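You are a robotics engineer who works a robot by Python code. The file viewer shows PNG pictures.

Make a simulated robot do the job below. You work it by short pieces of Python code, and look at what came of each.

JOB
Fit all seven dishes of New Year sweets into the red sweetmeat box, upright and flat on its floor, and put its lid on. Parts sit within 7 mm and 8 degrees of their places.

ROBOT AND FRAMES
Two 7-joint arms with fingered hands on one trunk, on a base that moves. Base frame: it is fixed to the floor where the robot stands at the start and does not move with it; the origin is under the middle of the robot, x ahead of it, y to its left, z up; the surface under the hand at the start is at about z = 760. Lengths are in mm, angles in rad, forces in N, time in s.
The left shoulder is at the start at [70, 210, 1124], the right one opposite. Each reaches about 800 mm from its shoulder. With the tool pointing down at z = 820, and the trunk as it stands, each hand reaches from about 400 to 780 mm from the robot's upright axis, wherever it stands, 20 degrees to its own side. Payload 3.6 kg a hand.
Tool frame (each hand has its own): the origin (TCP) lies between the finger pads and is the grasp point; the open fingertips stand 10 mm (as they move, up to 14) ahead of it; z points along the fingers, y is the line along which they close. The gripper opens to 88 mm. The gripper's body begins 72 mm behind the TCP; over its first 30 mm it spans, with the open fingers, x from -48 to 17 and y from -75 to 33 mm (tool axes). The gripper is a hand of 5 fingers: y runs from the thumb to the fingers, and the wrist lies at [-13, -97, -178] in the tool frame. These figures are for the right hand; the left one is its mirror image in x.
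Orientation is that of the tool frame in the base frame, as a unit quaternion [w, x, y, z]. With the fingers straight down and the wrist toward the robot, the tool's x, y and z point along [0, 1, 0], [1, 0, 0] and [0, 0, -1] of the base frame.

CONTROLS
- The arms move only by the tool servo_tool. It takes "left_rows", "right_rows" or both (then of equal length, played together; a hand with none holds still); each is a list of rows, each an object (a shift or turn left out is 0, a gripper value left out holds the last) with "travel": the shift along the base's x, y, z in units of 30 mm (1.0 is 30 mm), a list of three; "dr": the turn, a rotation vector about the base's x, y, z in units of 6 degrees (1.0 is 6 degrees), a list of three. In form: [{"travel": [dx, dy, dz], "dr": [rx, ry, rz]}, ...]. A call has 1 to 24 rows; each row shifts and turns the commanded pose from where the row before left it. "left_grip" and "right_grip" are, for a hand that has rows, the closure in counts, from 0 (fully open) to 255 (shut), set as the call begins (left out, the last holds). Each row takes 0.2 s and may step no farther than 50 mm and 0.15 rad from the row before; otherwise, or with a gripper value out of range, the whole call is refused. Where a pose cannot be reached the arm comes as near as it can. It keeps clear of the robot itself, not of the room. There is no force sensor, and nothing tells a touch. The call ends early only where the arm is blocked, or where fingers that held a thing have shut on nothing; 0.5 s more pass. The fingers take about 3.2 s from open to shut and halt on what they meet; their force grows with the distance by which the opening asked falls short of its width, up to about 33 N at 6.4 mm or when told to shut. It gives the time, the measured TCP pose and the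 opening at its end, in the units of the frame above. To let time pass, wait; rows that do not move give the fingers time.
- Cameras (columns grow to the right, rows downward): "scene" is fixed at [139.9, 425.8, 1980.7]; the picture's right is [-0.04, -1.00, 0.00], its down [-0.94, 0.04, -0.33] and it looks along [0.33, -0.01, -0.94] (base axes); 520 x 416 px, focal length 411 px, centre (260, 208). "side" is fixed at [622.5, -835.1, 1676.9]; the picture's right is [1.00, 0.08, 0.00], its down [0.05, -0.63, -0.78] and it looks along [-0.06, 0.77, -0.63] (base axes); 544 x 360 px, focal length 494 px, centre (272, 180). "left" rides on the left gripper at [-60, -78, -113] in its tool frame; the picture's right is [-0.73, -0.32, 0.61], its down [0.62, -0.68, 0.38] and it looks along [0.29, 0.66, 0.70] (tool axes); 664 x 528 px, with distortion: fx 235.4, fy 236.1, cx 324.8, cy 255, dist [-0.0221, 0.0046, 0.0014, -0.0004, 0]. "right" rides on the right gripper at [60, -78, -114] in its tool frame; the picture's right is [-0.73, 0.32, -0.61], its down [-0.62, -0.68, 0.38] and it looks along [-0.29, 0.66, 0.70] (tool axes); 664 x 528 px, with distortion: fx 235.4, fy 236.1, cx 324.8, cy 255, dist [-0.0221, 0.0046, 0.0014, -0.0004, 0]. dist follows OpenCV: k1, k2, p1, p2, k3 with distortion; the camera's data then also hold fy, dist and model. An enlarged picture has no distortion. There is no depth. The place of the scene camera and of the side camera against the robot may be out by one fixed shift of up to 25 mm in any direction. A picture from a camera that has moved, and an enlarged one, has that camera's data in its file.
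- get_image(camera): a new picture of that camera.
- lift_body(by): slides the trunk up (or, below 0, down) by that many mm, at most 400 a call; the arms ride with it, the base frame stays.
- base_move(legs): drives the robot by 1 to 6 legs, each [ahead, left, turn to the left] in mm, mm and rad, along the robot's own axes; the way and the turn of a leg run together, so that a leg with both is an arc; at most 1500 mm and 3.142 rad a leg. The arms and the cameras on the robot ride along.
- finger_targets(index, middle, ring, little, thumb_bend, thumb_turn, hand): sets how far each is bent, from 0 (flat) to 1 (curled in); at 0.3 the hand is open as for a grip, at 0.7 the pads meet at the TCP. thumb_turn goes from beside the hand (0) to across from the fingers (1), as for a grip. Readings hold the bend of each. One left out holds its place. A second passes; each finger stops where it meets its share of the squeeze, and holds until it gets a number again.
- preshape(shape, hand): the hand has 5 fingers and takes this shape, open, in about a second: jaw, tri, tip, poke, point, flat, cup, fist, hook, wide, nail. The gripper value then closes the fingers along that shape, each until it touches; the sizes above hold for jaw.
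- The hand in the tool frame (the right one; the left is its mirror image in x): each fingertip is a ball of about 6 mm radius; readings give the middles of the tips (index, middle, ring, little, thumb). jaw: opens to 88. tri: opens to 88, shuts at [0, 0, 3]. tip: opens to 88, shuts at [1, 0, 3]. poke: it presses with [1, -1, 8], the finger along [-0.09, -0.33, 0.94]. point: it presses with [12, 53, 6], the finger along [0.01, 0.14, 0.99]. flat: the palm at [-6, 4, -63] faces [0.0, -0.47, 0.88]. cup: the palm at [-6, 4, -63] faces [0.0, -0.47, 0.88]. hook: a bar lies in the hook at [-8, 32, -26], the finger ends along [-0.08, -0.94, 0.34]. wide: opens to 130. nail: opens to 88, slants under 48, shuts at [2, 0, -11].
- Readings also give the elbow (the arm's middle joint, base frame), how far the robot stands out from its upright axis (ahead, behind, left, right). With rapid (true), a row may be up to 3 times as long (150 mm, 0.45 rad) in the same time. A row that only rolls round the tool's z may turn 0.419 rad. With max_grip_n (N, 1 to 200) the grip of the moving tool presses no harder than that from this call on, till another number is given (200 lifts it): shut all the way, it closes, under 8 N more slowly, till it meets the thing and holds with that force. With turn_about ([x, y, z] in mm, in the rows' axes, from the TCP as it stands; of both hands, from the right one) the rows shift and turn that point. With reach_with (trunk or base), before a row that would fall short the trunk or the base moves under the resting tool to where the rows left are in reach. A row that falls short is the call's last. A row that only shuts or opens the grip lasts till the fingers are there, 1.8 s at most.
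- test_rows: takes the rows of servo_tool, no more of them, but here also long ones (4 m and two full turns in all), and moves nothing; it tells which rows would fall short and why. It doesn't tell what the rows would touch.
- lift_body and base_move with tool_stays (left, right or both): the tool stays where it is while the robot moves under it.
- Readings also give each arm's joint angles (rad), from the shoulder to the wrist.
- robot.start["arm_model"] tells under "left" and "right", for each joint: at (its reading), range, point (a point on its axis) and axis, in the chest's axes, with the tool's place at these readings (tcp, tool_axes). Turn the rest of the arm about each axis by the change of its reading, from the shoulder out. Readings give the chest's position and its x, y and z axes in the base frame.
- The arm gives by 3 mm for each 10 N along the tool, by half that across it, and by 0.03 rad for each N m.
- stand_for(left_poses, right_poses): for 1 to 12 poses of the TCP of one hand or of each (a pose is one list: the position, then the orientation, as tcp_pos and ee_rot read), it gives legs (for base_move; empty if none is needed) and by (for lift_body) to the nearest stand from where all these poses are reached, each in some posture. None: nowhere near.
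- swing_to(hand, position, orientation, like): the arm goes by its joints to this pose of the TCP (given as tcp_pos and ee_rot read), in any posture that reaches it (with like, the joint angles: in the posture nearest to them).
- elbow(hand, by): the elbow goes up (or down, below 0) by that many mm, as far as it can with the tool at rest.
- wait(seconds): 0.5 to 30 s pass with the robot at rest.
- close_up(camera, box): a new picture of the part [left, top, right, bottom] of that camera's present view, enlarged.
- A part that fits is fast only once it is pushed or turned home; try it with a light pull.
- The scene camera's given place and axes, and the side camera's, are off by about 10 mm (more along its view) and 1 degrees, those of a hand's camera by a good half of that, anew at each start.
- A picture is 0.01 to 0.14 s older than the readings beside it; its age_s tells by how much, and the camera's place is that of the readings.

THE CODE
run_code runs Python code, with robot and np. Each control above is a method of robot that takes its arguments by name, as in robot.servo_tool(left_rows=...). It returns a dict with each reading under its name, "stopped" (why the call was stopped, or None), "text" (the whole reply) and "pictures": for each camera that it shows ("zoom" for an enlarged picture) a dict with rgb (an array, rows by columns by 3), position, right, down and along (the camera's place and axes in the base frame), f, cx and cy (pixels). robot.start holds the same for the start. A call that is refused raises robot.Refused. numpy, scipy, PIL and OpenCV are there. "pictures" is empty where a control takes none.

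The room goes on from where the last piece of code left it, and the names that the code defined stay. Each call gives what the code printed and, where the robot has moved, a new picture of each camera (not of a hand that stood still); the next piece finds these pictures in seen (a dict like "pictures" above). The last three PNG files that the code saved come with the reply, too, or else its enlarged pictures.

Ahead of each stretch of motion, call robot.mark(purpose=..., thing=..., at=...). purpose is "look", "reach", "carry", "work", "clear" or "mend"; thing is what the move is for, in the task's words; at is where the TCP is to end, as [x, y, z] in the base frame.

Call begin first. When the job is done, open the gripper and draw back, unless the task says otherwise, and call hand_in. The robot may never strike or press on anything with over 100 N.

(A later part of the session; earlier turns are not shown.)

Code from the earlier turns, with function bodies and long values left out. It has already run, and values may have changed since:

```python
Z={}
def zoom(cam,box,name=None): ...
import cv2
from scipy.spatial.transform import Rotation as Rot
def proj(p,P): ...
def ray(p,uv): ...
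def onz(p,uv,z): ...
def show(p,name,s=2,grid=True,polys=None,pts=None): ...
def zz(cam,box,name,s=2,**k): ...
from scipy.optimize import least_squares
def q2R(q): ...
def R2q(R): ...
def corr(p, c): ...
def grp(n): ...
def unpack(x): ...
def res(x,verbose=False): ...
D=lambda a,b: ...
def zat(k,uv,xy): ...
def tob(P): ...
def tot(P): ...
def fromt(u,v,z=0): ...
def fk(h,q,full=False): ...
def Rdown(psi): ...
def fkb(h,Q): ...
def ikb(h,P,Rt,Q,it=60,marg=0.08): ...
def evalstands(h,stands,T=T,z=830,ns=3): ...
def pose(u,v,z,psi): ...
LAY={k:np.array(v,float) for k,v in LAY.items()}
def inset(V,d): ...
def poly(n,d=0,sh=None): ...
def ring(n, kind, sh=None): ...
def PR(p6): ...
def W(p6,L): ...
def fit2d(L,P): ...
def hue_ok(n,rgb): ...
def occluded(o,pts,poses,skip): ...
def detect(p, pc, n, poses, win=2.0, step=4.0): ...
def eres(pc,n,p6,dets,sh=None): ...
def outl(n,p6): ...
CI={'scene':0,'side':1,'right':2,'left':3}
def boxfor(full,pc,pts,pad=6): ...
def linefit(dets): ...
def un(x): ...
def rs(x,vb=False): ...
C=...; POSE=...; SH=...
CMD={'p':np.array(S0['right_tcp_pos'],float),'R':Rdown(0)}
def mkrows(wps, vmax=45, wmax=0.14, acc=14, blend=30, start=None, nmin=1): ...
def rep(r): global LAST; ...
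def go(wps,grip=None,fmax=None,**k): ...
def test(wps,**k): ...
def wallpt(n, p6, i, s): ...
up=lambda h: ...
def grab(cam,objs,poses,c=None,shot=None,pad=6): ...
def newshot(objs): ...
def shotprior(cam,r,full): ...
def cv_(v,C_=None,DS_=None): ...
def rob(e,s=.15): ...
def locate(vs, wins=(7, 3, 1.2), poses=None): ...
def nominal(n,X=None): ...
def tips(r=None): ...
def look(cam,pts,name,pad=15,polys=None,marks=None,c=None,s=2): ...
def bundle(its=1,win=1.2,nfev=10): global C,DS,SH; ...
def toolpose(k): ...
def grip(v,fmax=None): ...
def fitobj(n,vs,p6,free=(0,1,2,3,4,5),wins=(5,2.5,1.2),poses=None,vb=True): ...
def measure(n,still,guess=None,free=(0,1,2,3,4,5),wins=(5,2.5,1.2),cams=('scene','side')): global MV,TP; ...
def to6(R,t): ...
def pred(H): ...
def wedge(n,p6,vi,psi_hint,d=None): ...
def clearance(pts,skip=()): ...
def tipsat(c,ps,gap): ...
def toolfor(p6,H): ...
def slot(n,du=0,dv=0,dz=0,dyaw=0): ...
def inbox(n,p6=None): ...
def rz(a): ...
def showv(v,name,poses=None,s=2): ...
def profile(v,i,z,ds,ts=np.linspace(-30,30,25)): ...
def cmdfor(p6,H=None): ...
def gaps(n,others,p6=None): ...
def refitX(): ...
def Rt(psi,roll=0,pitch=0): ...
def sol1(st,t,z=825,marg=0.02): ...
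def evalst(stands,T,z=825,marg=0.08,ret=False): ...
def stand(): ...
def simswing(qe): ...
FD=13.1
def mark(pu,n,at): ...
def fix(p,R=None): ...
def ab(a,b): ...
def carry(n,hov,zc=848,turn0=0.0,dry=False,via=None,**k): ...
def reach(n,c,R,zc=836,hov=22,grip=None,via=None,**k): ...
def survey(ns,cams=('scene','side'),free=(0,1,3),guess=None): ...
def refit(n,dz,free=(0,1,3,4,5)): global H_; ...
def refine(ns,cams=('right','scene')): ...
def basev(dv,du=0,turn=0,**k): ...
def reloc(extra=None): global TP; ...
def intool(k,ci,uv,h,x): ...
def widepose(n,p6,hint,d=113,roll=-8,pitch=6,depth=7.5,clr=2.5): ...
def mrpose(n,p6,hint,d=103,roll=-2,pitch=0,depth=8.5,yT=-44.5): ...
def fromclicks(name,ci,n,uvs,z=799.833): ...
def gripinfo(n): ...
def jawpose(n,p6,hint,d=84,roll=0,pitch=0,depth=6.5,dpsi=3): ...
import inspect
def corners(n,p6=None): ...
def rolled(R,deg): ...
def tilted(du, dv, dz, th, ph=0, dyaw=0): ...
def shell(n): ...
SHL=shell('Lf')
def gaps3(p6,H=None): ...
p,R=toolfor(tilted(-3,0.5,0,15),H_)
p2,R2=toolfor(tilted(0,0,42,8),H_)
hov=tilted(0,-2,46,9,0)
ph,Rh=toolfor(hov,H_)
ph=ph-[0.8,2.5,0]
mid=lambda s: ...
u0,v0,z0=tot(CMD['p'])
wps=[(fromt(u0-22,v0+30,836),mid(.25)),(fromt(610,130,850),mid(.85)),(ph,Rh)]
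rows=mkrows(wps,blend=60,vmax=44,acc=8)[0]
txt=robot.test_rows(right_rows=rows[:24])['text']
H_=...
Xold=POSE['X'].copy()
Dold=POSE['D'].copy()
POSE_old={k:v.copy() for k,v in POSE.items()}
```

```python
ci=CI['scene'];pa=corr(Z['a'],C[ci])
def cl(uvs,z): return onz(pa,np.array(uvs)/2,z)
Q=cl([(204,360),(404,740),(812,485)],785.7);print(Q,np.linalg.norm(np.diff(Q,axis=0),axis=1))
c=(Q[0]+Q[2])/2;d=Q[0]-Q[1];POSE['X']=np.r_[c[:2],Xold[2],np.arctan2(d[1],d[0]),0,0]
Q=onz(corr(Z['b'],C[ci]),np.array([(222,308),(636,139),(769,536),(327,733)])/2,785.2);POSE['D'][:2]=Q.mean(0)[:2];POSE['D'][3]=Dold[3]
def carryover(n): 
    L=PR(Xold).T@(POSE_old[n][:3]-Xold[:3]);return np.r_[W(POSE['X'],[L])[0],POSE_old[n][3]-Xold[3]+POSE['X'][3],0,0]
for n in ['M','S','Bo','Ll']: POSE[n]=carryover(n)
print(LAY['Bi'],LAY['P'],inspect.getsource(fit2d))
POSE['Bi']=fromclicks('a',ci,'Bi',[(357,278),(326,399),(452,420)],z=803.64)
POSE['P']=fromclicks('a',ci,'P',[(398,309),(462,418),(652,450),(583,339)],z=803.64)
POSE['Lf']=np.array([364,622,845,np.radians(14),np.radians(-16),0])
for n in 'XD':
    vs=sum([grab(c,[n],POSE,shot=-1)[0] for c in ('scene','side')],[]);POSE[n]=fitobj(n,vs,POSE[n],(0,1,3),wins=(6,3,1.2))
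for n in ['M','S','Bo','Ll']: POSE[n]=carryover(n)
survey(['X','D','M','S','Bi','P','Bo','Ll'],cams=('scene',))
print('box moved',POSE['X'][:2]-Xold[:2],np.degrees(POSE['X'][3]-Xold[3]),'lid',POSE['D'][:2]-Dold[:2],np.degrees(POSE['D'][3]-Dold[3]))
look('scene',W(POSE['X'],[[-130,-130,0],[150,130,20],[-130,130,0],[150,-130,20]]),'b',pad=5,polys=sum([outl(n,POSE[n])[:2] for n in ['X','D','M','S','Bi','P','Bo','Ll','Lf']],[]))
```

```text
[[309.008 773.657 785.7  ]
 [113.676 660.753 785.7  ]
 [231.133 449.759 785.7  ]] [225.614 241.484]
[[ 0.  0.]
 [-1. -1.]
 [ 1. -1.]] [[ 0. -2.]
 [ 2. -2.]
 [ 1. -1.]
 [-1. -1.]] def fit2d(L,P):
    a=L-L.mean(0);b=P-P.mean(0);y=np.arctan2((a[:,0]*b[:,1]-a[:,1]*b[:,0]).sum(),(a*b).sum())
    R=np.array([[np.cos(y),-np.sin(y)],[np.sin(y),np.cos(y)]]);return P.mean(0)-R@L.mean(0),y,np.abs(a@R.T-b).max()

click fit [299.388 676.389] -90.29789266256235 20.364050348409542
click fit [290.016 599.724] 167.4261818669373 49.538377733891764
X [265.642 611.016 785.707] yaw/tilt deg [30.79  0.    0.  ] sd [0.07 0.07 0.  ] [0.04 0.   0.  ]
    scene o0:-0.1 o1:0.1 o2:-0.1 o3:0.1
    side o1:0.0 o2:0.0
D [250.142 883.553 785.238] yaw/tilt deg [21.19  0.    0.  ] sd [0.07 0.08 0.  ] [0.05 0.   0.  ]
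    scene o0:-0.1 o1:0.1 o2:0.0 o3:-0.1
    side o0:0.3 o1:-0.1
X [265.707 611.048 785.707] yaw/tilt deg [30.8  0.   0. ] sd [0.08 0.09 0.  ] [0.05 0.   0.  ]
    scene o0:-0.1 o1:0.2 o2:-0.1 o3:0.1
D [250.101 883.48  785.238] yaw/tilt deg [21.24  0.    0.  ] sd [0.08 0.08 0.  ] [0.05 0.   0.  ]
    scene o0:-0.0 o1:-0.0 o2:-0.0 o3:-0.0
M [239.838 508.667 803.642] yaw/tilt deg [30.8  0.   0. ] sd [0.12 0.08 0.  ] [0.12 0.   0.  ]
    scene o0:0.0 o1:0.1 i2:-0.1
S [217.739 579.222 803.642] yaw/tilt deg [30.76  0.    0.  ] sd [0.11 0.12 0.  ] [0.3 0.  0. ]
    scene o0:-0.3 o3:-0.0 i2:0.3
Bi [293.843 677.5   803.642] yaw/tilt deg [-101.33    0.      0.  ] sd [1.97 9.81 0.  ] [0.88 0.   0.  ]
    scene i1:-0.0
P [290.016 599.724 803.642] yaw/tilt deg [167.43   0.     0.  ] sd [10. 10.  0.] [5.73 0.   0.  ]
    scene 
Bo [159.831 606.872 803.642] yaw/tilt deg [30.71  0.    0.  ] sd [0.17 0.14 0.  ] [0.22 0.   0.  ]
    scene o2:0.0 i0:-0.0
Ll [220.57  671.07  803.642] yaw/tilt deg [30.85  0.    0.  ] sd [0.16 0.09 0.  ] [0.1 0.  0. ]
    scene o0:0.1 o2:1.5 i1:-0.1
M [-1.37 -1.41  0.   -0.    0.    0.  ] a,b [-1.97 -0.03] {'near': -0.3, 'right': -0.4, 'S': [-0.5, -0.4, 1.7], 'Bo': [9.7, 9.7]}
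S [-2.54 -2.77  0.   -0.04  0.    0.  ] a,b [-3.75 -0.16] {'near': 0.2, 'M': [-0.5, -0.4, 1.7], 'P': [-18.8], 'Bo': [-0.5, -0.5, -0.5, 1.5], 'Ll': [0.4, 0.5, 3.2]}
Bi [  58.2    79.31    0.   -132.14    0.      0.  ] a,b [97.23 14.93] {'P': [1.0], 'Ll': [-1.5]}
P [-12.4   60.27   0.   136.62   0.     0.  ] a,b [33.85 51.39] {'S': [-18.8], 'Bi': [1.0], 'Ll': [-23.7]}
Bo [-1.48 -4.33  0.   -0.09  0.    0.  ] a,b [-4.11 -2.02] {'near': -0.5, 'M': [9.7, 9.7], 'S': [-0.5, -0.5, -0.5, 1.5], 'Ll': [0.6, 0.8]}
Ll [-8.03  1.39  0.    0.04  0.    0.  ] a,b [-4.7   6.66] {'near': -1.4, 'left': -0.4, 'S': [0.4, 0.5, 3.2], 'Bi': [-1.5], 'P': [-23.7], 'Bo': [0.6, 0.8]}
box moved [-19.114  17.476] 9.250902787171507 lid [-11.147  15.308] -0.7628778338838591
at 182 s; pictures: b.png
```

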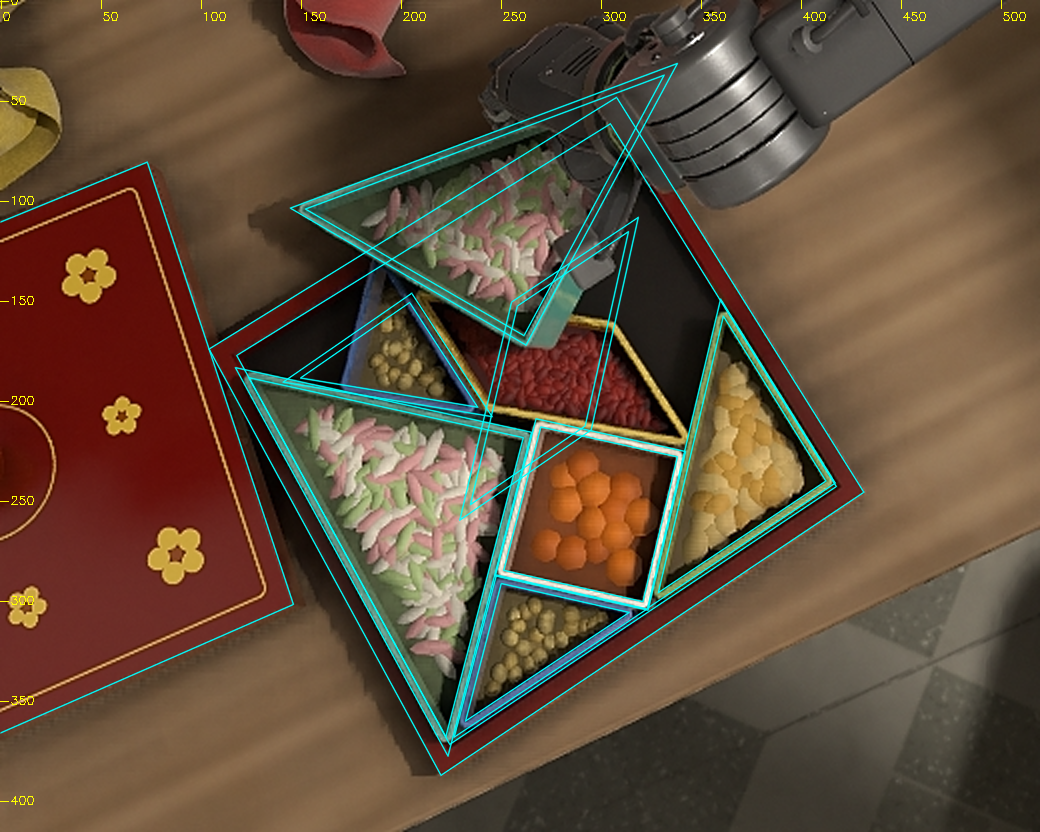

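```python
POSE['Bi']=fromclicks('a',ci,'Bi',[(326,399),(452,420),(357,278)],z=803.64)
POSE['P']=fromclicks('a',ci,'P',[(583,339),(398,309),(462,418),(652,450)],z=803.64)
survey(['M','S','Bi','P','Bo','Ll'],cams=('scene',))
POSE['Lf']=np.array([364,622,845,np.radians(14),np.radians(-16),0])
H_=measure('Lf',['X','D','M','S'],wins=(8,5,2.5,1.2))
H_=measure('Lf',['X','D','M','S'],wins=(4,2.5,1.2))
gripinfo('Lf');print(inbox('Lf'),corners('Lf')[:,2]-772.6)
showv(MV[0],'a')
for n in ['Ll','Bi','P']:
    measure(n,['X','D','M','S'],wins=(4,2.5,1.2));print(inbox(n),corners(n)[:,2]-772.6)
    if n!='P': showv(MV[0],'b' if n=='Ll' else 'c')
```

```text
click fit [300.382 675.854] 33.731912606095015 1.2354201931483217
click fit [290.016 599.724] 77.84966557057963 1.282549295757125
M [239.837 508.668 803.642] yaw/tilt deg [30.8  0.   0. ] sd [0.12 0.08 0.  ] [0.12 0.   0.  ]
    scene o0:0.0 o1:0.1 i2:-0.1
S [217.712 579.132 803.642] yaw/tilt deg [30.71  0.    0.  ] sd [0.11 0.12 0.  ] [0.29 0.   0.  ]
    scene o0:-0.3 o3:0.0 i2:0.4
Bi [300.982 675.372 803.642] yaw/tilt deg [33.08  0.    0.  ] sd [0.13 0.13 0.  ] [0.27 0.   0.  ]
    scene o2:-0.2 i0:0.1 i1:0.4
P [290.492 602.686 803.642] yaw/tilt deg [77.75  0.    0.  ] sd [0.24 0.35 0.  ] [0.23 0.   0.  ]
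    scene o1:0.0 i2:-0.2 b2:-2.2
Bo [159.749 607.019 803.642] yaw/tilt deg [30.74  0.    0.  ] sd [0.17 0.14 0.  ] [0.23 0.   0.  ]
    scene o2:0.0 i0:-0.0
Ll [220.538 671.055 803.642] yaw/tilt deg [30.84  0.    0.  ] sd [0.12 0.09 0.  ] [0.08 0.   0.  ]
    scene o0:0.1 o2:0.0 i1:-0.1
M [-1.37 -1.41  0.   -0.    0.    0.  ] a,b [-1.97 -0.03] {'near': -0.3, 'right': -0.4, 'S': [-0.6, -0.5, 1.7], 'P': [1.4], 'Bo': [9.8, 9.8]}
S [-2.61 -2.84  0.   -0.09  0.    0.  ] a,b [-3.85 -0.16] {'near': 0.1, 'M': [-0.6, -0.5, 1.7], 'P': [-0.1, 2.3, 2.6], 'Bo': [-0.4, -0.4, -0.4, 1.6], 'Ll': [0.4, 0.6, 3.3]}
Bi [63.24 73.83  0.    2.28  0.    0.  ] a,b [96.92  7.49] {'far': -2.1, 'P': [-0.6, -0.5, -0.3], 'Ll': [-0.3, 2.2]}
P [-10.47  62.57   0.    46.95   0.     0.  ] a,b [36.84 51.65] {'M': [1.4], 'S': [-0.1, 2.3, 2.6], 'Bi': [-0.6, -0.5, -0.3], 'Ll': [5.8, 6.5]}
Bo [-1.47 -4.16  0.   -0.06  0.    0.  ] a,b [-3.98 -1.9 ] {'near': -0.5, 'M': [9.8, 9.8], 'S': [-0.4, -0.4, -0.4, 1.6], 'Ll': [0.5, 0.6]}
Ll [-8.07  1.39  0.    0.04  0.    0.  ] a,b [-4.72  6.69] {'near': -1.4, 'left': -0.4, 'S': [0.4, 0.6, 3.3], 'Bi': [-0.3, 2.2], 'P': [5.8, 6.5], 'Bo': [0.5, 0.6]}
cam in tool [  59.602  -77.734 -113.673] [-0.293  0.657  0.695] [-0.725  0.321 -0.609]
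('right', 58) [ 0.753 -0.91   1.09   0.002  0.001 -0.001] 8 10.7
Lf [362.324 623.503 846.142] yaw/tilt deg [ 13.81 -16.3   -4.4 ] sd [0.13 0.11 0.25] [0.09 0.16 0.33]
    right o0:0.1 o1:-0.0 i2:0.2 b2:-0.0
    scene o0:-0.1 o1:-0.0 i2:0.1 b2:0.1
    side 
tool [379.927 589.122 851.233] vs cmd [5.396 0.714 3.539] [ 0.301 -0.79  -1.271]
in hand: centroid [34.617 12.829 12.448] up axis deg [27.311  2.364] yaw 120.06271349601023
cam in tool [  59.602  -77.734 -113.673] [-0.293  0.657  0.695] [-0.725  0.321 -0.609]
('right', 59) [ 0.78  -0.939  1.099  0.002  0.001 -0.001] 8 10.6
Lf [362.279 623.525 846.152] yaw/tilt deg [ 13.8  -16.36  -4.54] sd [0.13 0.11 0.25] [0.09 0.17 0.33]
    right o0:0.2 o1:-0.0 i2:0.2 b2:-0.0
    scene o0:-0.1 o1:-0.1 i2:0.0 b2:0.1
    side 
tool [379.94  589.132 851.238] vs cmd [5.41  0.725 3.544] [ 0.297 -0.783 -1.271]
in hand: centroid [34.666 12.797 12.458] up axis deg [27.444  2.306] yaw 120.03769946959653
along bisector [86.5 73.9 62.2 46.5 70.5] depth [ 7.3 12.7 15.9 12.7 11.4] [('Lf', -2.3), ('Lf', -1.1), ('Lf', 5.3), ('Lf', 13.2), ('Lf', -0.7)]
[ 16.06 -38.74  42.51 -17.01 -16.38   4.48] [74.731 13.616 43.253]
cam in tool [  59.602  -77.734 -113.673] [-0.293  0.657  0.695] [-0.725  0.321 -0.609]
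('right', 60) [ 0.828 -1.008  1.116  0.001  0.001 -0.001] 8 11.1
Ll [220.629 671.133 803.709] yaw/tilt deg [30.82 -0.12 -0.44] sd [0.11 0.13 0.43] [0.11 0.32 0.35]
    right o0:-0.0 i1:0.1 i2:0.0
    scene o0:0.2 o2:1.4 i1:-0.1
    side 
tool [379.971 589.156 851.253] vs cmd [5.44  0.749 3.559] [ 0.286 -0.77  -1.273]
in hand: centroid [153.378 -46.882  92.994] up axis deg [14.172 -6.579] yaw 103.05303375330273
[-7.95  1.41  0.07  0.02 -0.33 -0.32] [ 0.458 -0.7    0.477]
cam in tool [  59.602  -77.734 -113.673] [-0.293  0.657  0.695] [-0.725  0.321 -0.609]
('right', 61) [ 0.778 -0.948  1.097  0.002  0.001 -0.001] 8 11.1
Bi [300.948 675.428 805.255] yaw/tilt deg [32.87 -3.44  0.38] sd [0.1  0.14 0.27] [0.2  0.49 0.6 ]
    right o0:-0.1 o2:0.1 i1:-0.2
    scene o2:-0.1 i0:0.1 i1:0.2
    side 
tool [379.943 589.133 851.243] vs cmd [5.412 0.726 3.549] [ 0.295 -0.784 -1.273]
in hand: centroid [102.436  11.729  71.91 ] up axis deg [15.901 -3.622] yaw 101.61580863855448
[63.24 73.89  1.61  2.07 -2.76  2.09] [0.106 4.327 0.538]
cam in tool [  59.602  -77.734 -113.673] [-0.293  0.657  0.695] [-0.725  0.321 -0.609]
('right', 62) [ 0.732 -0.896  1.088  0.002  0.001 -0.001] 8 11.2
P [289.857 600.322 803.635] yaw/tilt deg [78.05 -0.7  -0.45] sd [0.12 0.24 0.24] [0.18 0.27 0.49]
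    right o1:-0.1 o2:-0.0
    scene o0:0.1 o1:1.6 i2:-0.1
    side o2:0.0 i3:-0.0 b0:-0.1
tool [379.918 589.116 851.226] vs cmd [5.387 0.708 3.533] [ 0.302 -0.795 -1.273]
in hand: centroid [ 57.256 -49.231  69.278] up axis deg [14.574 -6.139] yaw 57.368330381376936
[-12.23  60.86  -0.01  47.25  -0.83  -0.02] [ 0.536 -0.539 -0.528  0.548]
at 182 s; pictures: a.png, b.png, c.png
```

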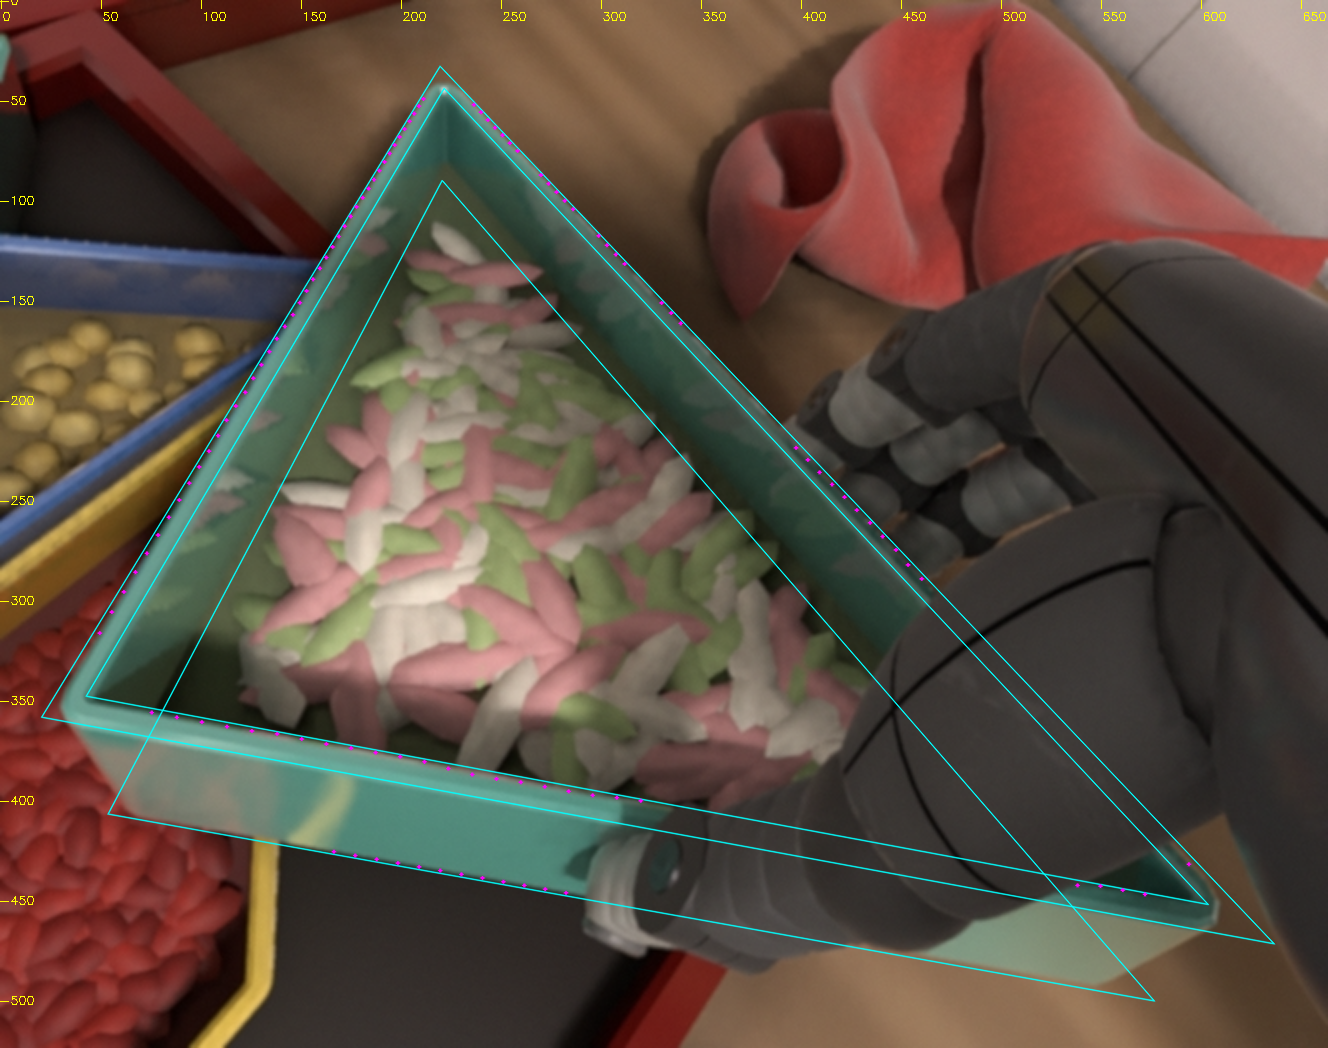

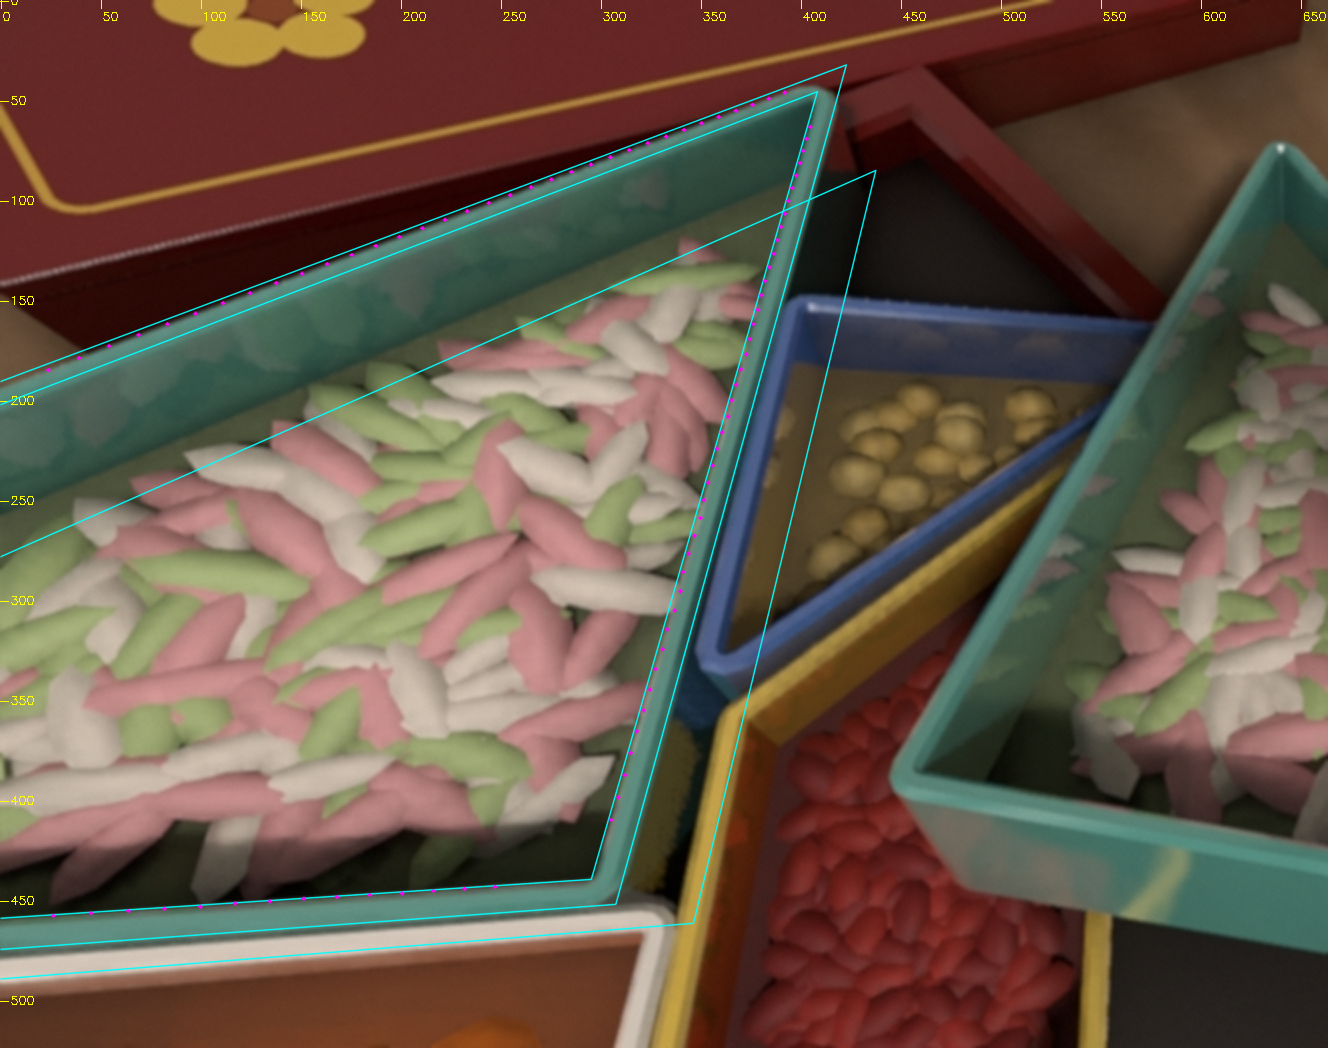

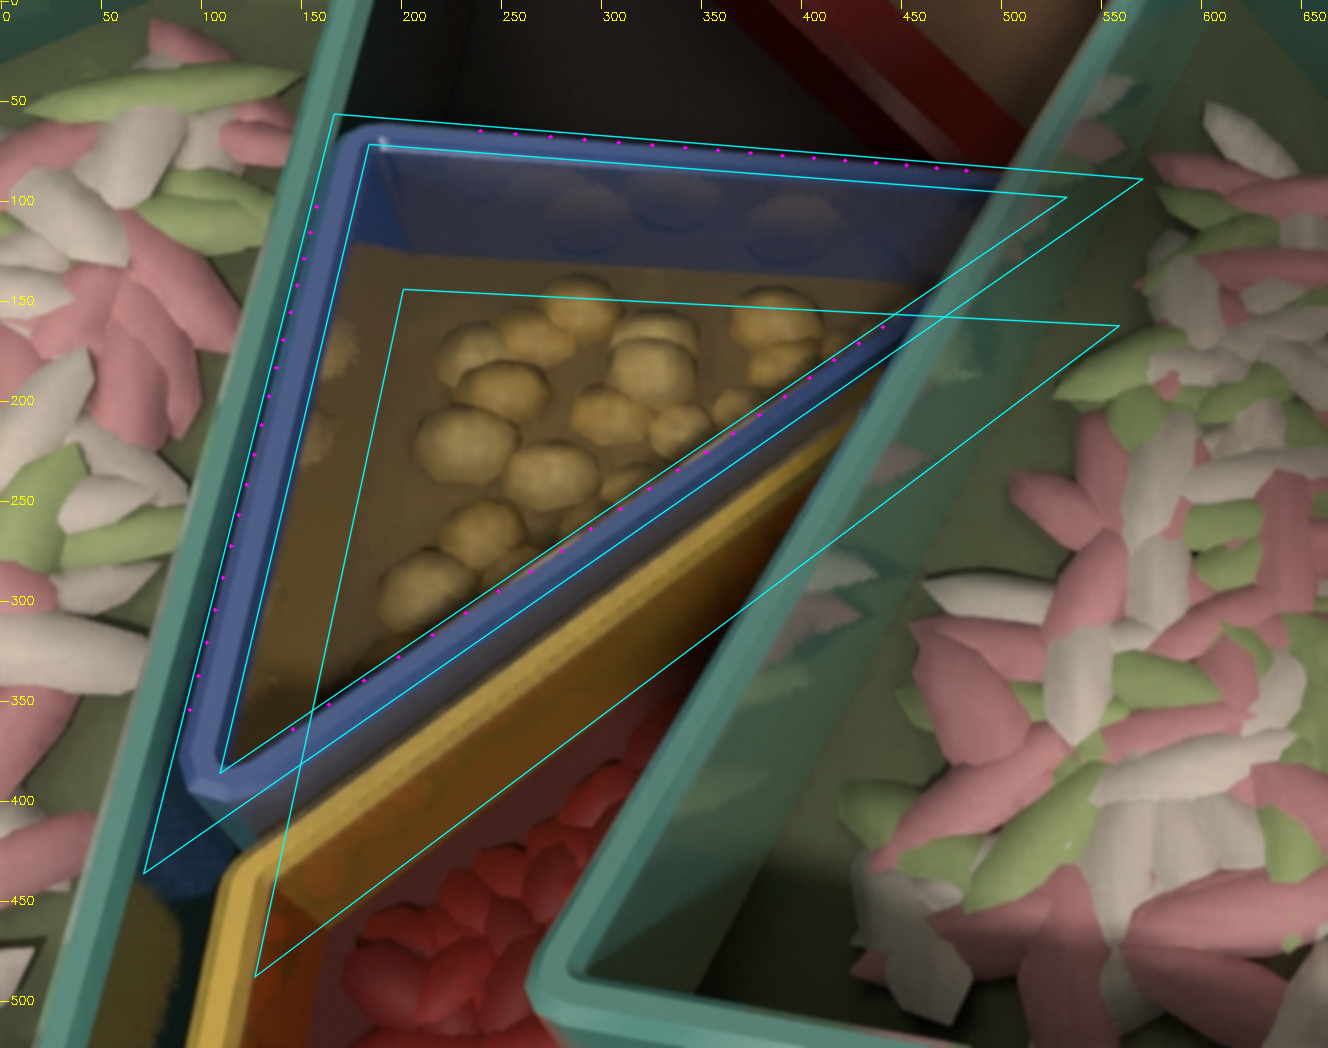

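```python
print('box corners',np.round([tot(q) for q in W(POSE['X'],np.c_[poly('X'),np.zeros(4)])]))
print('Lf',np.round([tot(q) for q in corners('Lf')]),tot(POSE['Lf'][:3]))
print('P',np.round([tot(q) for q in corners('P')]))
print('cloth',[np.round(tot(q)) for q in cl([(380,100),(320,100),(270,50)],770)])
print('cloth',[np.round(tot(q)) for q in onz(corr(seen['scene'],C[ci]),np.array([(170,242),(187,215),(205,200),(216,180)]),768)])
am=robot.start['arm_model']['right'];print([j['range'] for j in am['joints']] if isinstance(am,dict) and 'joints' in am else am)
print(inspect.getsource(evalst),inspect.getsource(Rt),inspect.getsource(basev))
print(tot(CMD['p']),CMD['R'])
```

```text
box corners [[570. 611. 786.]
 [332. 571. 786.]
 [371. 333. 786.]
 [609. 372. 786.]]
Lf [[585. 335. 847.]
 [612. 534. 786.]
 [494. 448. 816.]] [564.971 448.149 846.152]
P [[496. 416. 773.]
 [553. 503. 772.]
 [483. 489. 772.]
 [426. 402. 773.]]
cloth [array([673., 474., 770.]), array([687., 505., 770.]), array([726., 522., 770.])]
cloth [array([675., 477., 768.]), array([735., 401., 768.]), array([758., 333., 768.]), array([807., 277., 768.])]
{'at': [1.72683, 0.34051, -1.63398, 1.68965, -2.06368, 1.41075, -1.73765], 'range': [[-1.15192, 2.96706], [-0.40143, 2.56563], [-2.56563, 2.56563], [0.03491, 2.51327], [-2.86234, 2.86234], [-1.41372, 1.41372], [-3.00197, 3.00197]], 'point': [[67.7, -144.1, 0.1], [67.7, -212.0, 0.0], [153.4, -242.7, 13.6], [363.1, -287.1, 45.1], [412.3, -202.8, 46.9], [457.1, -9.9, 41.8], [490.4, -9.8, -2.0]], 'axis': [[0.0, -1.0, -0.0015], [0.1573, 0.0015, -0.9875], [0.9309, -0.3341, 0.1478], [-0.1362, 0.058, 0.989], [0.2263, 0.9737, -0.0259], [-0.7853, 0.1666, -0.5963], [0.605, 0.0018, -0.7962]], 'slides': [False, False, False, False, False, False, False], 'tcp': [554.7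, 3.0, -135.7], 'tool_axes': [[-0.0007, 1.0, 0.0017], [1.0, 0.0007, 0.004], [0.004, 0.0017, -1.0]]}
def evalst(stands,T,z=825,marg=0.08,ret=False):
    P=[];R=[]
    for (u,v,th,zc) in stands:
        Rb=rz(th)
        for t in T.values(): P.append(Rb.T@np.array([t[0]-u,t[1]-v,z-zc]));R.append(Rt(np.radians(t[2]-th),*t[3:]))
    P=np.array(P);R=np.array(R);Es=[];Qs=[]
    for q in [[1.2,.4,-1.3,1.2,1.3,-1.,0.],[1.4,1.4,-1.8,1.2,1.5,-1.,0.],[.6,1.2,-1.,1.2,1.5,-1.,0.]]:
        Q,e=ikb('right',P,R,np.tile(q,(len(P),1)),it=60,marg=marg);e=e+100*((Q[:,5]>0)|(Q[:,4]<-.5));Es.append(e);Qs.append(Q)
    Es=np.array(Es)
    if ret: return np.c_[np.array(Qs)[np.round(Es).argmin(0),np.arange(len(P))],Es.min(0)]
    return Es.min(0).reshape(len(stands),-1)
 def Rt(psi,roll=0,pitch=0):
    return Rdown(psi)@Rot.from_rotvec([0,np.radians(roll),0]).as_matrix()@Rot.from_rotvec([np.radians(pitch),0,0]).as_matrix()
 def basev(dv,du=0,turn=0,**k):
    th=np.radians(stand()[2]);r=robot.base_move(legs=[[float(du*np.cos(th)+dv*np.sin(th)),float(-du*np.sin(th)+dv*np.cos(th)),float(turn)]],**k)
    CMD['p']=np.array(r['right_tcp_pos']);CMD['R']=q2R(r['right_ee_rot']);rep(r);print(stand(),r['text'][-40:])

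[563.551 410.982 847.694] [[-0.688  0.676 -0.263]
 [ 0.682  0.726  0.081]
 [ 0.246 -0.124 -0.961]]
at 182 s; pictures: none, as the robot has not moved
```

```python
u0,v0,z0=tot(CMD['p'])
R1=Rt(np.radians(47),17,6);R2=Rt(np.radians(49),17,2);R3=Rt(np.radians(58),13,-1)
wps=[(fromt(u0+20,v0-28,z0+17),R1),(fromt(u0+27,v0-175,z0+15),R2),(fromt(u0+35,v0-265,z0-8),R3),(fromt(u0+35,v0-270,806),R3)]
k=dict(blend=30,vmax=32,acc=8)
rows=mkrows(wps,**k)[0];print(len(rows))
txt=robot.test_rows(right_rows=rows[:24])['text'];print(txt)
for p,R in wps: print(np.round([tot(q) for q in corners('Lf',to6(R@H_[0],p+R@H_[1]))]).tolist())
if txt.startswith('every') and len(rows)<=24:
    mark('mend','Lf',wps[-1][0]-up(18))
    go(wps,**k)
```

```text
14
every row is in reach
right fingertips at the last pose, as now bent (base frame): [[524.0, 384.0, 803.0], [532.0, 371.0, 801.0], [542.0, 364.0, 801.0], [554.0, 357.0, 807.0], [487.0, 320.0, 801.0]]
[[603.0, 310.0, 857.0], [620.0, 512.0, 806.0], [507.0, 420.0, 832.0]]
[[611.0, 163.0, 854.0], [628.0, 367.0, 810.0], [515.0, 273.0, 827.0]]
[[630.0, 77.0, 835.0], [621.0, 280.0, 785.0], [522.0, 171.0, 797.0]]
[[630.0, 72.0, 801.0], [621.0, 275.0, 751.0], [522.0, 166.0, 763.0]]
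t 185.7 stopped None tcp [506.5 350.3 805.7] err [ 0.781  0.46  -0.3  ] rot err deg [ 0.199  0.141 -0.166]
 gap 34.1 [0.47, 0.52, 0.59, 0.58, 0.55, 1.0] [[7.1, 30.2, 2.6], [-10.0, 24.8, 5.3], [-22.2, 18.7, 0.0], [-36.5, 21.1, -10.7], [-0.1, -30.4, 1.9]]
 q [1.072, 1.665, -1.642, 2.119, 0.642, -0.522, 1.332] elbow [525.1, -15.9, 1122.1] base [8.6, 78.2, 1.257] chest [7.1, 79.5, 1123.6]
at 186 s; pictures: scene, right, side
```

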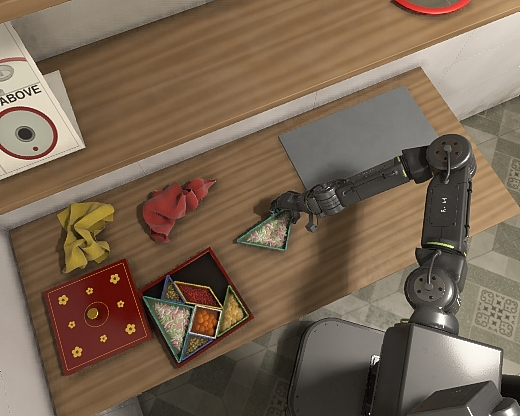

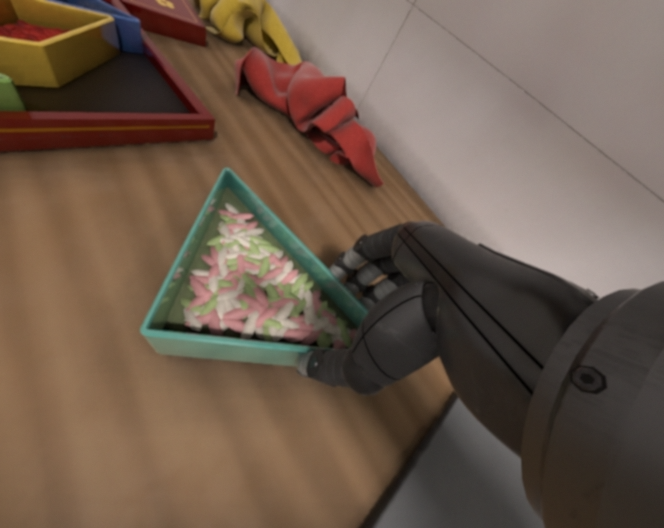

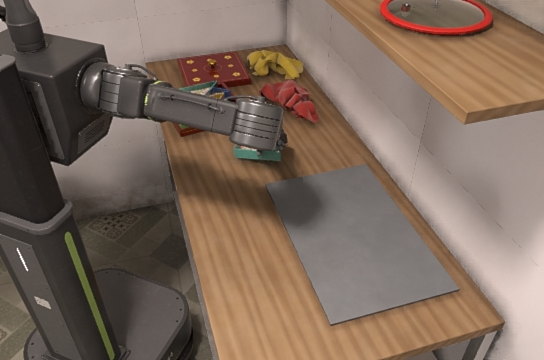

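```python
Q=onz(corr(seen['scene'],C[ci]),np.array([(292,205),(236,242),(285,249)]),800)
c,y,e=fit2d(poly('Lf',2.6),Q[:,:2]);print(c,np.degrees(y),e)
# pose from the hand camera's corner picks
pr=corr(seen['right'],C[CI['right']]);ps=corr(seen['scene'],C[ci]);V=np.c_[poly('Lf',2.0),np.zeros(3)]
def f(q): 
    A=W(q,V);return np.r_[(proj(pr,A[1:])-[(227,169),(142,330)]).ravel(),3*(proj(ps,A[1:])-[(236,242),(285,249)]).ravel(),3*(corners('Lf',q)[1,2]-764),20*(q[4:]-[-.12,-.08])]
g=least_squares(f,np.r_[c,805,y,-.12,-.08]).x;print(g)
H_=measure('Lf',['X'],guess=g,wins=(8,5,2.5,1.2))
H_=measure('Lf',['X'],wins=(4,2.5,1.2))
gripinfo('Lf');print(corners('Lf')[:,2])
showv(MV[0],'a')
```

```text
[465.697 388.513] 32.983999147345905 3.542015509637075
[467.54  385.009 809.55    0.561  -0.107  -0.168]
cam in tool [  59.483  -77.575 -113.26 ] [-0.291  0.656  0.697] [-0.726  0.323 -0.607]
('right', 63) [-2.99  -6.031  5.52  -0.003  0.004 -0.002] 3 3.7
Lf [467.632 386.258 803.569] yaw/tilt deg [31.73 -3.86 -7.3 ] sd [0.1  0.21 0.19] [0.08 0.13 0.19]
    right o0:0.7 o1:1.0
    scene o0:-0.1 i1:-0.0
    side o0:-0.1 o1:-0.2 i2:0.3 b2:-0.0
tool [506.42  357.98  802.778] vs cmd [ 0.701  8.14  -3.222] [-0.005 -0.004 -0.351]
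in hand: centroid [46.85   2.958 10.052] up axis deg [20.743  0.292] yaw 114.16211337188304
cam in tool [  59.483  -77.575 -113.26 ] [-0.291  0.656  0.697] [-0.726  0.323 -0.607]
('right', 64) [-2.996 -6.031  5.522 -0.003  0.004 -0.002] 3 3.6
Lf [467.607 386.242 803.623] yaw/tilt deg [31.73 -3.88 -7.36] sd [0.1  0.22 0.19] [0.08 0.13 0.21]
    right o0:0.6 o1:1.0
    scene o0:-0.2 i1:-0.0
    side o0:0.2 o1:-0.2 i2:0.4 b2:-0.0
tool [506.416 357.982 802.774] vs cmd [ 0.697  8.142 -3.226] [-0.005 -0.005 -0.351]
in hand: centroid [46.872  2.933  9.996] up axis deg [20.797  0.276] yaw 114.14536467320886
along bisector [75.6 60.4 46.8 29.7 65.4] depth [ 7.4 16.2 15.7 10.9  9.7] [('Lf', 0.4), ('Lf', 2.6), ('Lf', 2.8), ('Lf', 12.0), ('Lf', -9.9)]
[788.495 762.388 767.769]
at 186 s; pictures: a.png
```

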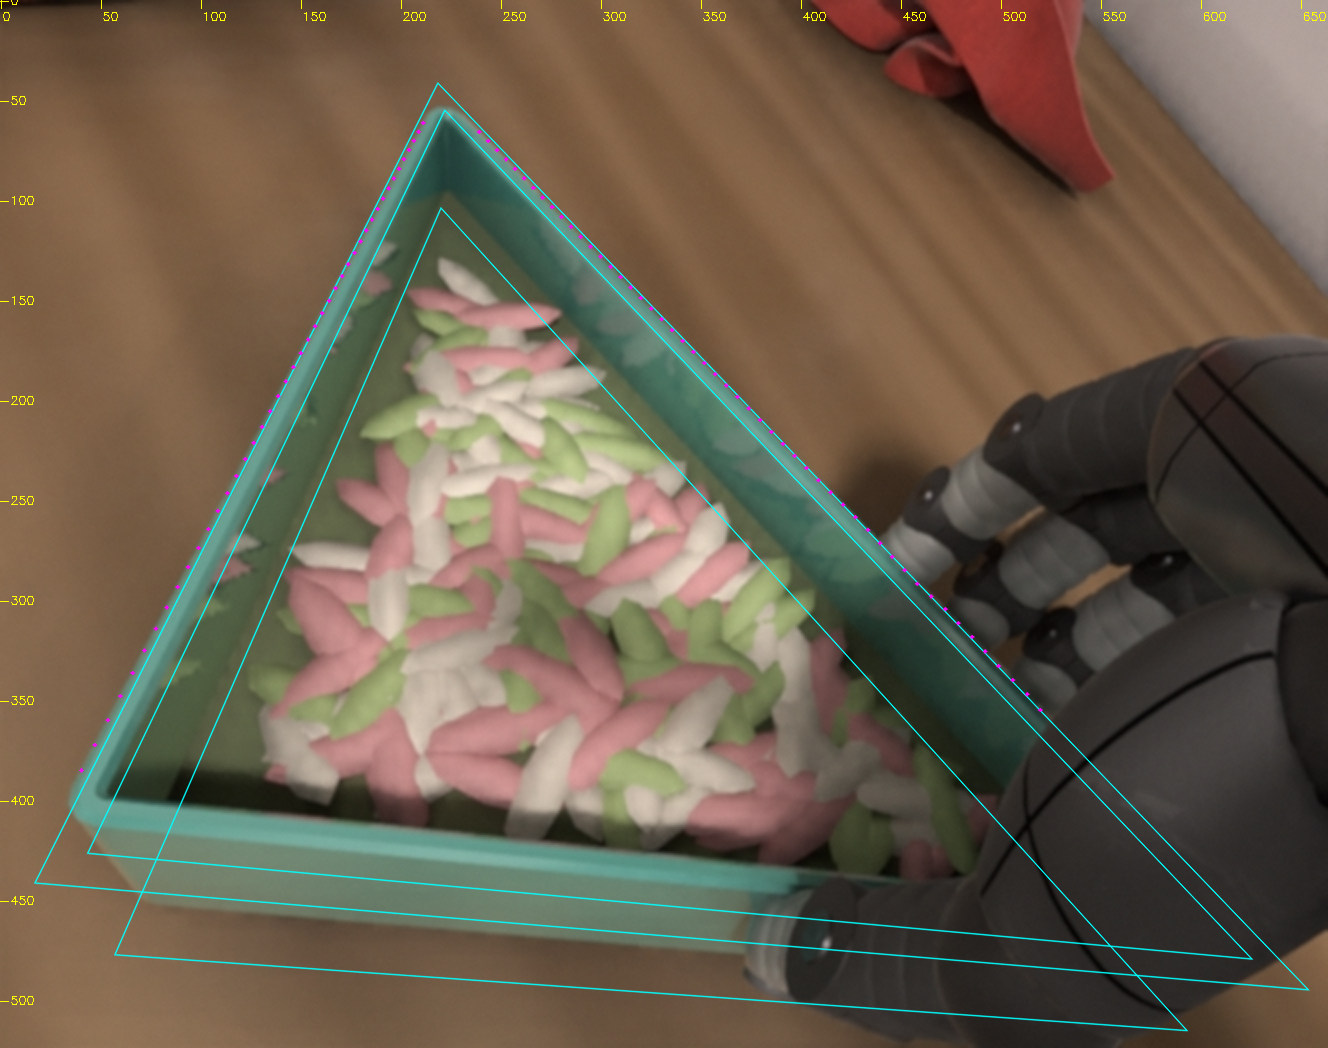

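```python
go([(CMD['p']-up(16.5),Rt(np.radians(58),8,-1))],vmax=7,acc=4,wmax=.04)
grip(0)
g=POSE['Lf'].copy();g[[2,4,5]]=[795.0,0,0];g[:2]+=[2,-1]
vs=sum([grab(c,['Lf'],{**POSE,'Lf':g},shot=-1)[0] for c in ('scene','side')],[]);g=fitobj('Lf',vs,g,(0,1,2,3),wins=(8,5,2.5,1.2))
H_=measure('Lf',[],guess=g,free=(0,1,2,3))
gripinfo('Lf');showv(MV[0],'a')
survey(['X','D','M','S','Bi','P','Bo','Ll'],cams=('scene',))
survey(['Bi','P','Ll'],cams=('scene',))
look('scene',W(POSE['X'],[[-125,-125,0],[125,125,20],[-125,125,0],[125,-125,20]]),'b',pad=5)
look('right',W(POSE['X'],[[-20,-60,0],[125,105,20],[-20,105,0],[125,-60,20]]),'c',pad=5)
```

```text
t 187.7 stopped None tcp [506.4 349.5 789.9] err [ 0.681 -0.34   0.4  ] rot err deg [-0.063  0.067 -0.177]
 gap 34.0 [0.48, 0.53, 0.59, 0.58, 0.55, 1.0] [[5.0, 30.5, 3.1], [-9.5, 23.5, 5.1], [-22.2, 18.7, 0.0], [-36.5, 21.1, -10.7], [-0.6, -30.3, 2.1]]
 q [1.054, 1.616, -1.656, 2.122, 0.522, -0.62, 1.398] elbow [526.7, -1.2, 1115.5] base [8.6, 78.2, 1.257] chest [7.0, 79.4, 1123.6]
t 189.6 stopped None tcp [505.  349.  788.6] err [-0.719 -0.84  -0.9  ] rot err deg [-0.393  0.162 -0.155]
 gap 86.3 [0.3, 0.3, 0.3, 0.34, 0.33, 0.97] [[4.8, 49.6, 1.8], [-9.8, 50.3, 2.9], [-23.1, 49.7, 1.0], [-35.7, 45.1, -15.6], [0.1, -51.1, 1.5]]
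 q [1.054, 1.614, -1.656, 2.121, 0.529, -0.623, 1.389] elbow [525.6, -1.9, 1116.6] base [8.6, 78.2, 1.257] chest [6.9, 79.4, 1123.6]
Lf [466.728 385.15  791.754] yaw/tilt deg [31.74  0.    0.  ] sd [0.07 0.2  0.17] [0.07 0.   0.  ]
    scene o0:-0.1 i1:-0.0
    side o0:-0.1 o1:-0.1 i2:0.0 b2:-0.1
cam in tool [  59.683  -78.047 -115.052] [-0.291  0.659  0.694] [-0.726  0.32  -0.609]
Lf [466.698 385.004 791.892] yaw/tilt deg [31.81  0.    0.  ] sd [0.07 0.2  0.17] [0.07 0.   0.  ]
    right o0:-1.1 o1:1.1 i2:-1.0
    scene o0:0.1 i1:0.0
    side o0:-0.1 o1:-0.1 i2:0.1 b2:-0.1
tool [505.167 348.948 789.362] vs cmd [-0.552 -0.892 -0.138] [-0.2    0.091 -0.284]
in hand: centroid [51.637  9.843  4.809] up axis deg [7.945 0.773] yaw 115.64241663043842
along bisector [69.4 55.1 41.7 26.6 58.9] depth [ 3.   6.1  6.1 -8.6  4.7] [('Lf', 14.2), ('Lf', 21.1), ('Lf', 26.4), ('Lf', 28.5), ('Lf', 17.3)]
X [265.708 611.071 785.707] yaw/tilt deg [30.83  0.    0.  ] sd [0.08 0.08 0.  ] [0.05 0.   0.  ]
    scene o0:-0.1 o1:0.1 o2:-0.0 o3:0.1
D [250.085 883.483 785.238] yaw/tilt deg [21.24  0.    0.  ] sd [0.08 0.08 0.  ] [0.05 0.   0.  ]
    scene o0:-0.0 o1:0.0 o2:-0.0 o3:0.0
M [239.852 508.691 803.642] yaw/tilt deg [30.81  0.    0.  ] sd [0.12 0.08 0.  ] [0.12 0.   0.  ]
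    scene o0:0.0 o1:0.1 i2:-0.1
S [217.785 579.217 803.642] yaw/tilt deg [30.7  0.   0. ] sd [0.11 0.12 0.  ] [0.28 0.   0.  ]
    scene o0:-0.3 o3:0.0 i2:0.3
Bi [300.594 673.758 803.642] yaw/tilt deg [32.17  0.    0.  ] sd [0.11 0.09 0.  ] [0.19 0.   0.  ]
    scene o2:-0.0 i0:0.0 i1:0.0
P [290.114 600.753 803.642] yaw/tilt deg [77.71  0.    0.  ] sd [0.11 0.25 0.  ] [0.12 0.   0.  ]
    scene o0:0.1 o1:-0.4 i2:-0.1
Bo [159.75  607.035 803.642] yaw/tilt deg [30.78  0.    0.  ] sd [0.17 0.14 0.  ] [0.22 0.   0.  ]
    scene o2:0.0 i0:-0.0
Ll [220.614 670.945 803.642] yaw/tilt deg [30.82  0.    0.  ] sd [0.11 0.09 0.  ] [0.08 0.   0.  ]
    scene o0:0.1 o2:0.0 i1:-0.1
M [-1.4  -1.38  0.   -0.03  0.    0.  ] a,b [-1.97  0.01] {'near': -0.4, 'right': -0.4, 'S': [-0.5, -0.4, 1.7], 'P': [-0.6], 'Bo': [9.8, 9.8]}
S [-2.52 -2.79  0.   -0.14  0.    0.  ] a,b [-3.75 -0.19] {'near': 0.2, 'M': [-0.5, -0.4, 1.7], 'P': [-0.1, 2.3, 2.3], 'Bo': [-0.4, -0.3, -0.3, 1.6], 'Ll': [0.2, 0.3, 3.2]}
Bi [62.09 72.59  0.    1.34  0.    0.  ] a,b [95.23  7.42] {'far': -0.8, 'P': [-0.3, 0.4, 0.4], 'Ll': [-0.0, 1.5]}
P [-11.81  61.07   0.    46.88   0.     0.  ] a,b [34.83 51.53] {'M': [-0.6], 'S': [-0.1, 2.3, 2.3], 'Bi': [-0.3, 0.4, 0.4], 'Ll': [5.8, 6.5]}
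Bo [-1.45 -4.12  0.   -0.05  0.    0.  ] a,b [-3.94 -1.89] {'near': -0.4, 'M': [9.8, 9.8], 'S': [-0.4, -0.3, -0.3, 1.6], 'Ll': [0.5, 0.5]}
Ll [-8.03  1.24  0.   -0.02  0.    0.  ] a,b [-4.8   6.55] {'near': -1.4, 'left': -0.2, 'S': [0.2, 0.3, 3.2], 'Bi': [-0.0, 1.5], 'P': [5.8, 6.5], 'Bo': [0.5, 0.5]}
Bi [300.563 673.865 803.642] yaw/tilt deg [32.19  0.    0.  ] sd [0.11 0.09 0.  ] [0.19 0.   0.  ]
    scene o2:0.0 i0:-0.0 i1:-0.0
P [290.115 600.756 803.642] yaw/tilt deg [77.71  0.    0.  ] sd [0.11 0.25 0.  ] [0.12 0.   0.  ]
    scene o0:0.1 o1:-0.4 i2:-0.1
Ll [220.616 670.945 803.642] yaw/tilt deg [30.82  0.    0.  ] sd [0.11 0.09 0.  ] [0.08 0.   0.  ]
    scene o0:0.1 o2:0.0 i1:-0.1
Bi [62.11 72.69  0.    1.35  0.    0.  ] a,b [95.32  7.48] {'far': -0.8, 'P': [-0.2, 0.4, 0.5], 'Ll': [-0.1, 1.4]}
P [-11.81  61.07   0.    46.88   0.     0.  ] a,b [34.83 51.53] {'Bi': [-0.2, 0.4, 0.5], 'Ll': [5.8, 6.5]}
Ll [-8.03  1.24  0.   -0.02  0.    0.  ] a,b [-4.8   6.55] {'near': -1.4, 'left': -0.2, 'Bi': [-0.1, 1.4], 'P': [5.8, 6.5]}
at 190 s; pictures: scene, right, side, a.png, b.png, c.png
```

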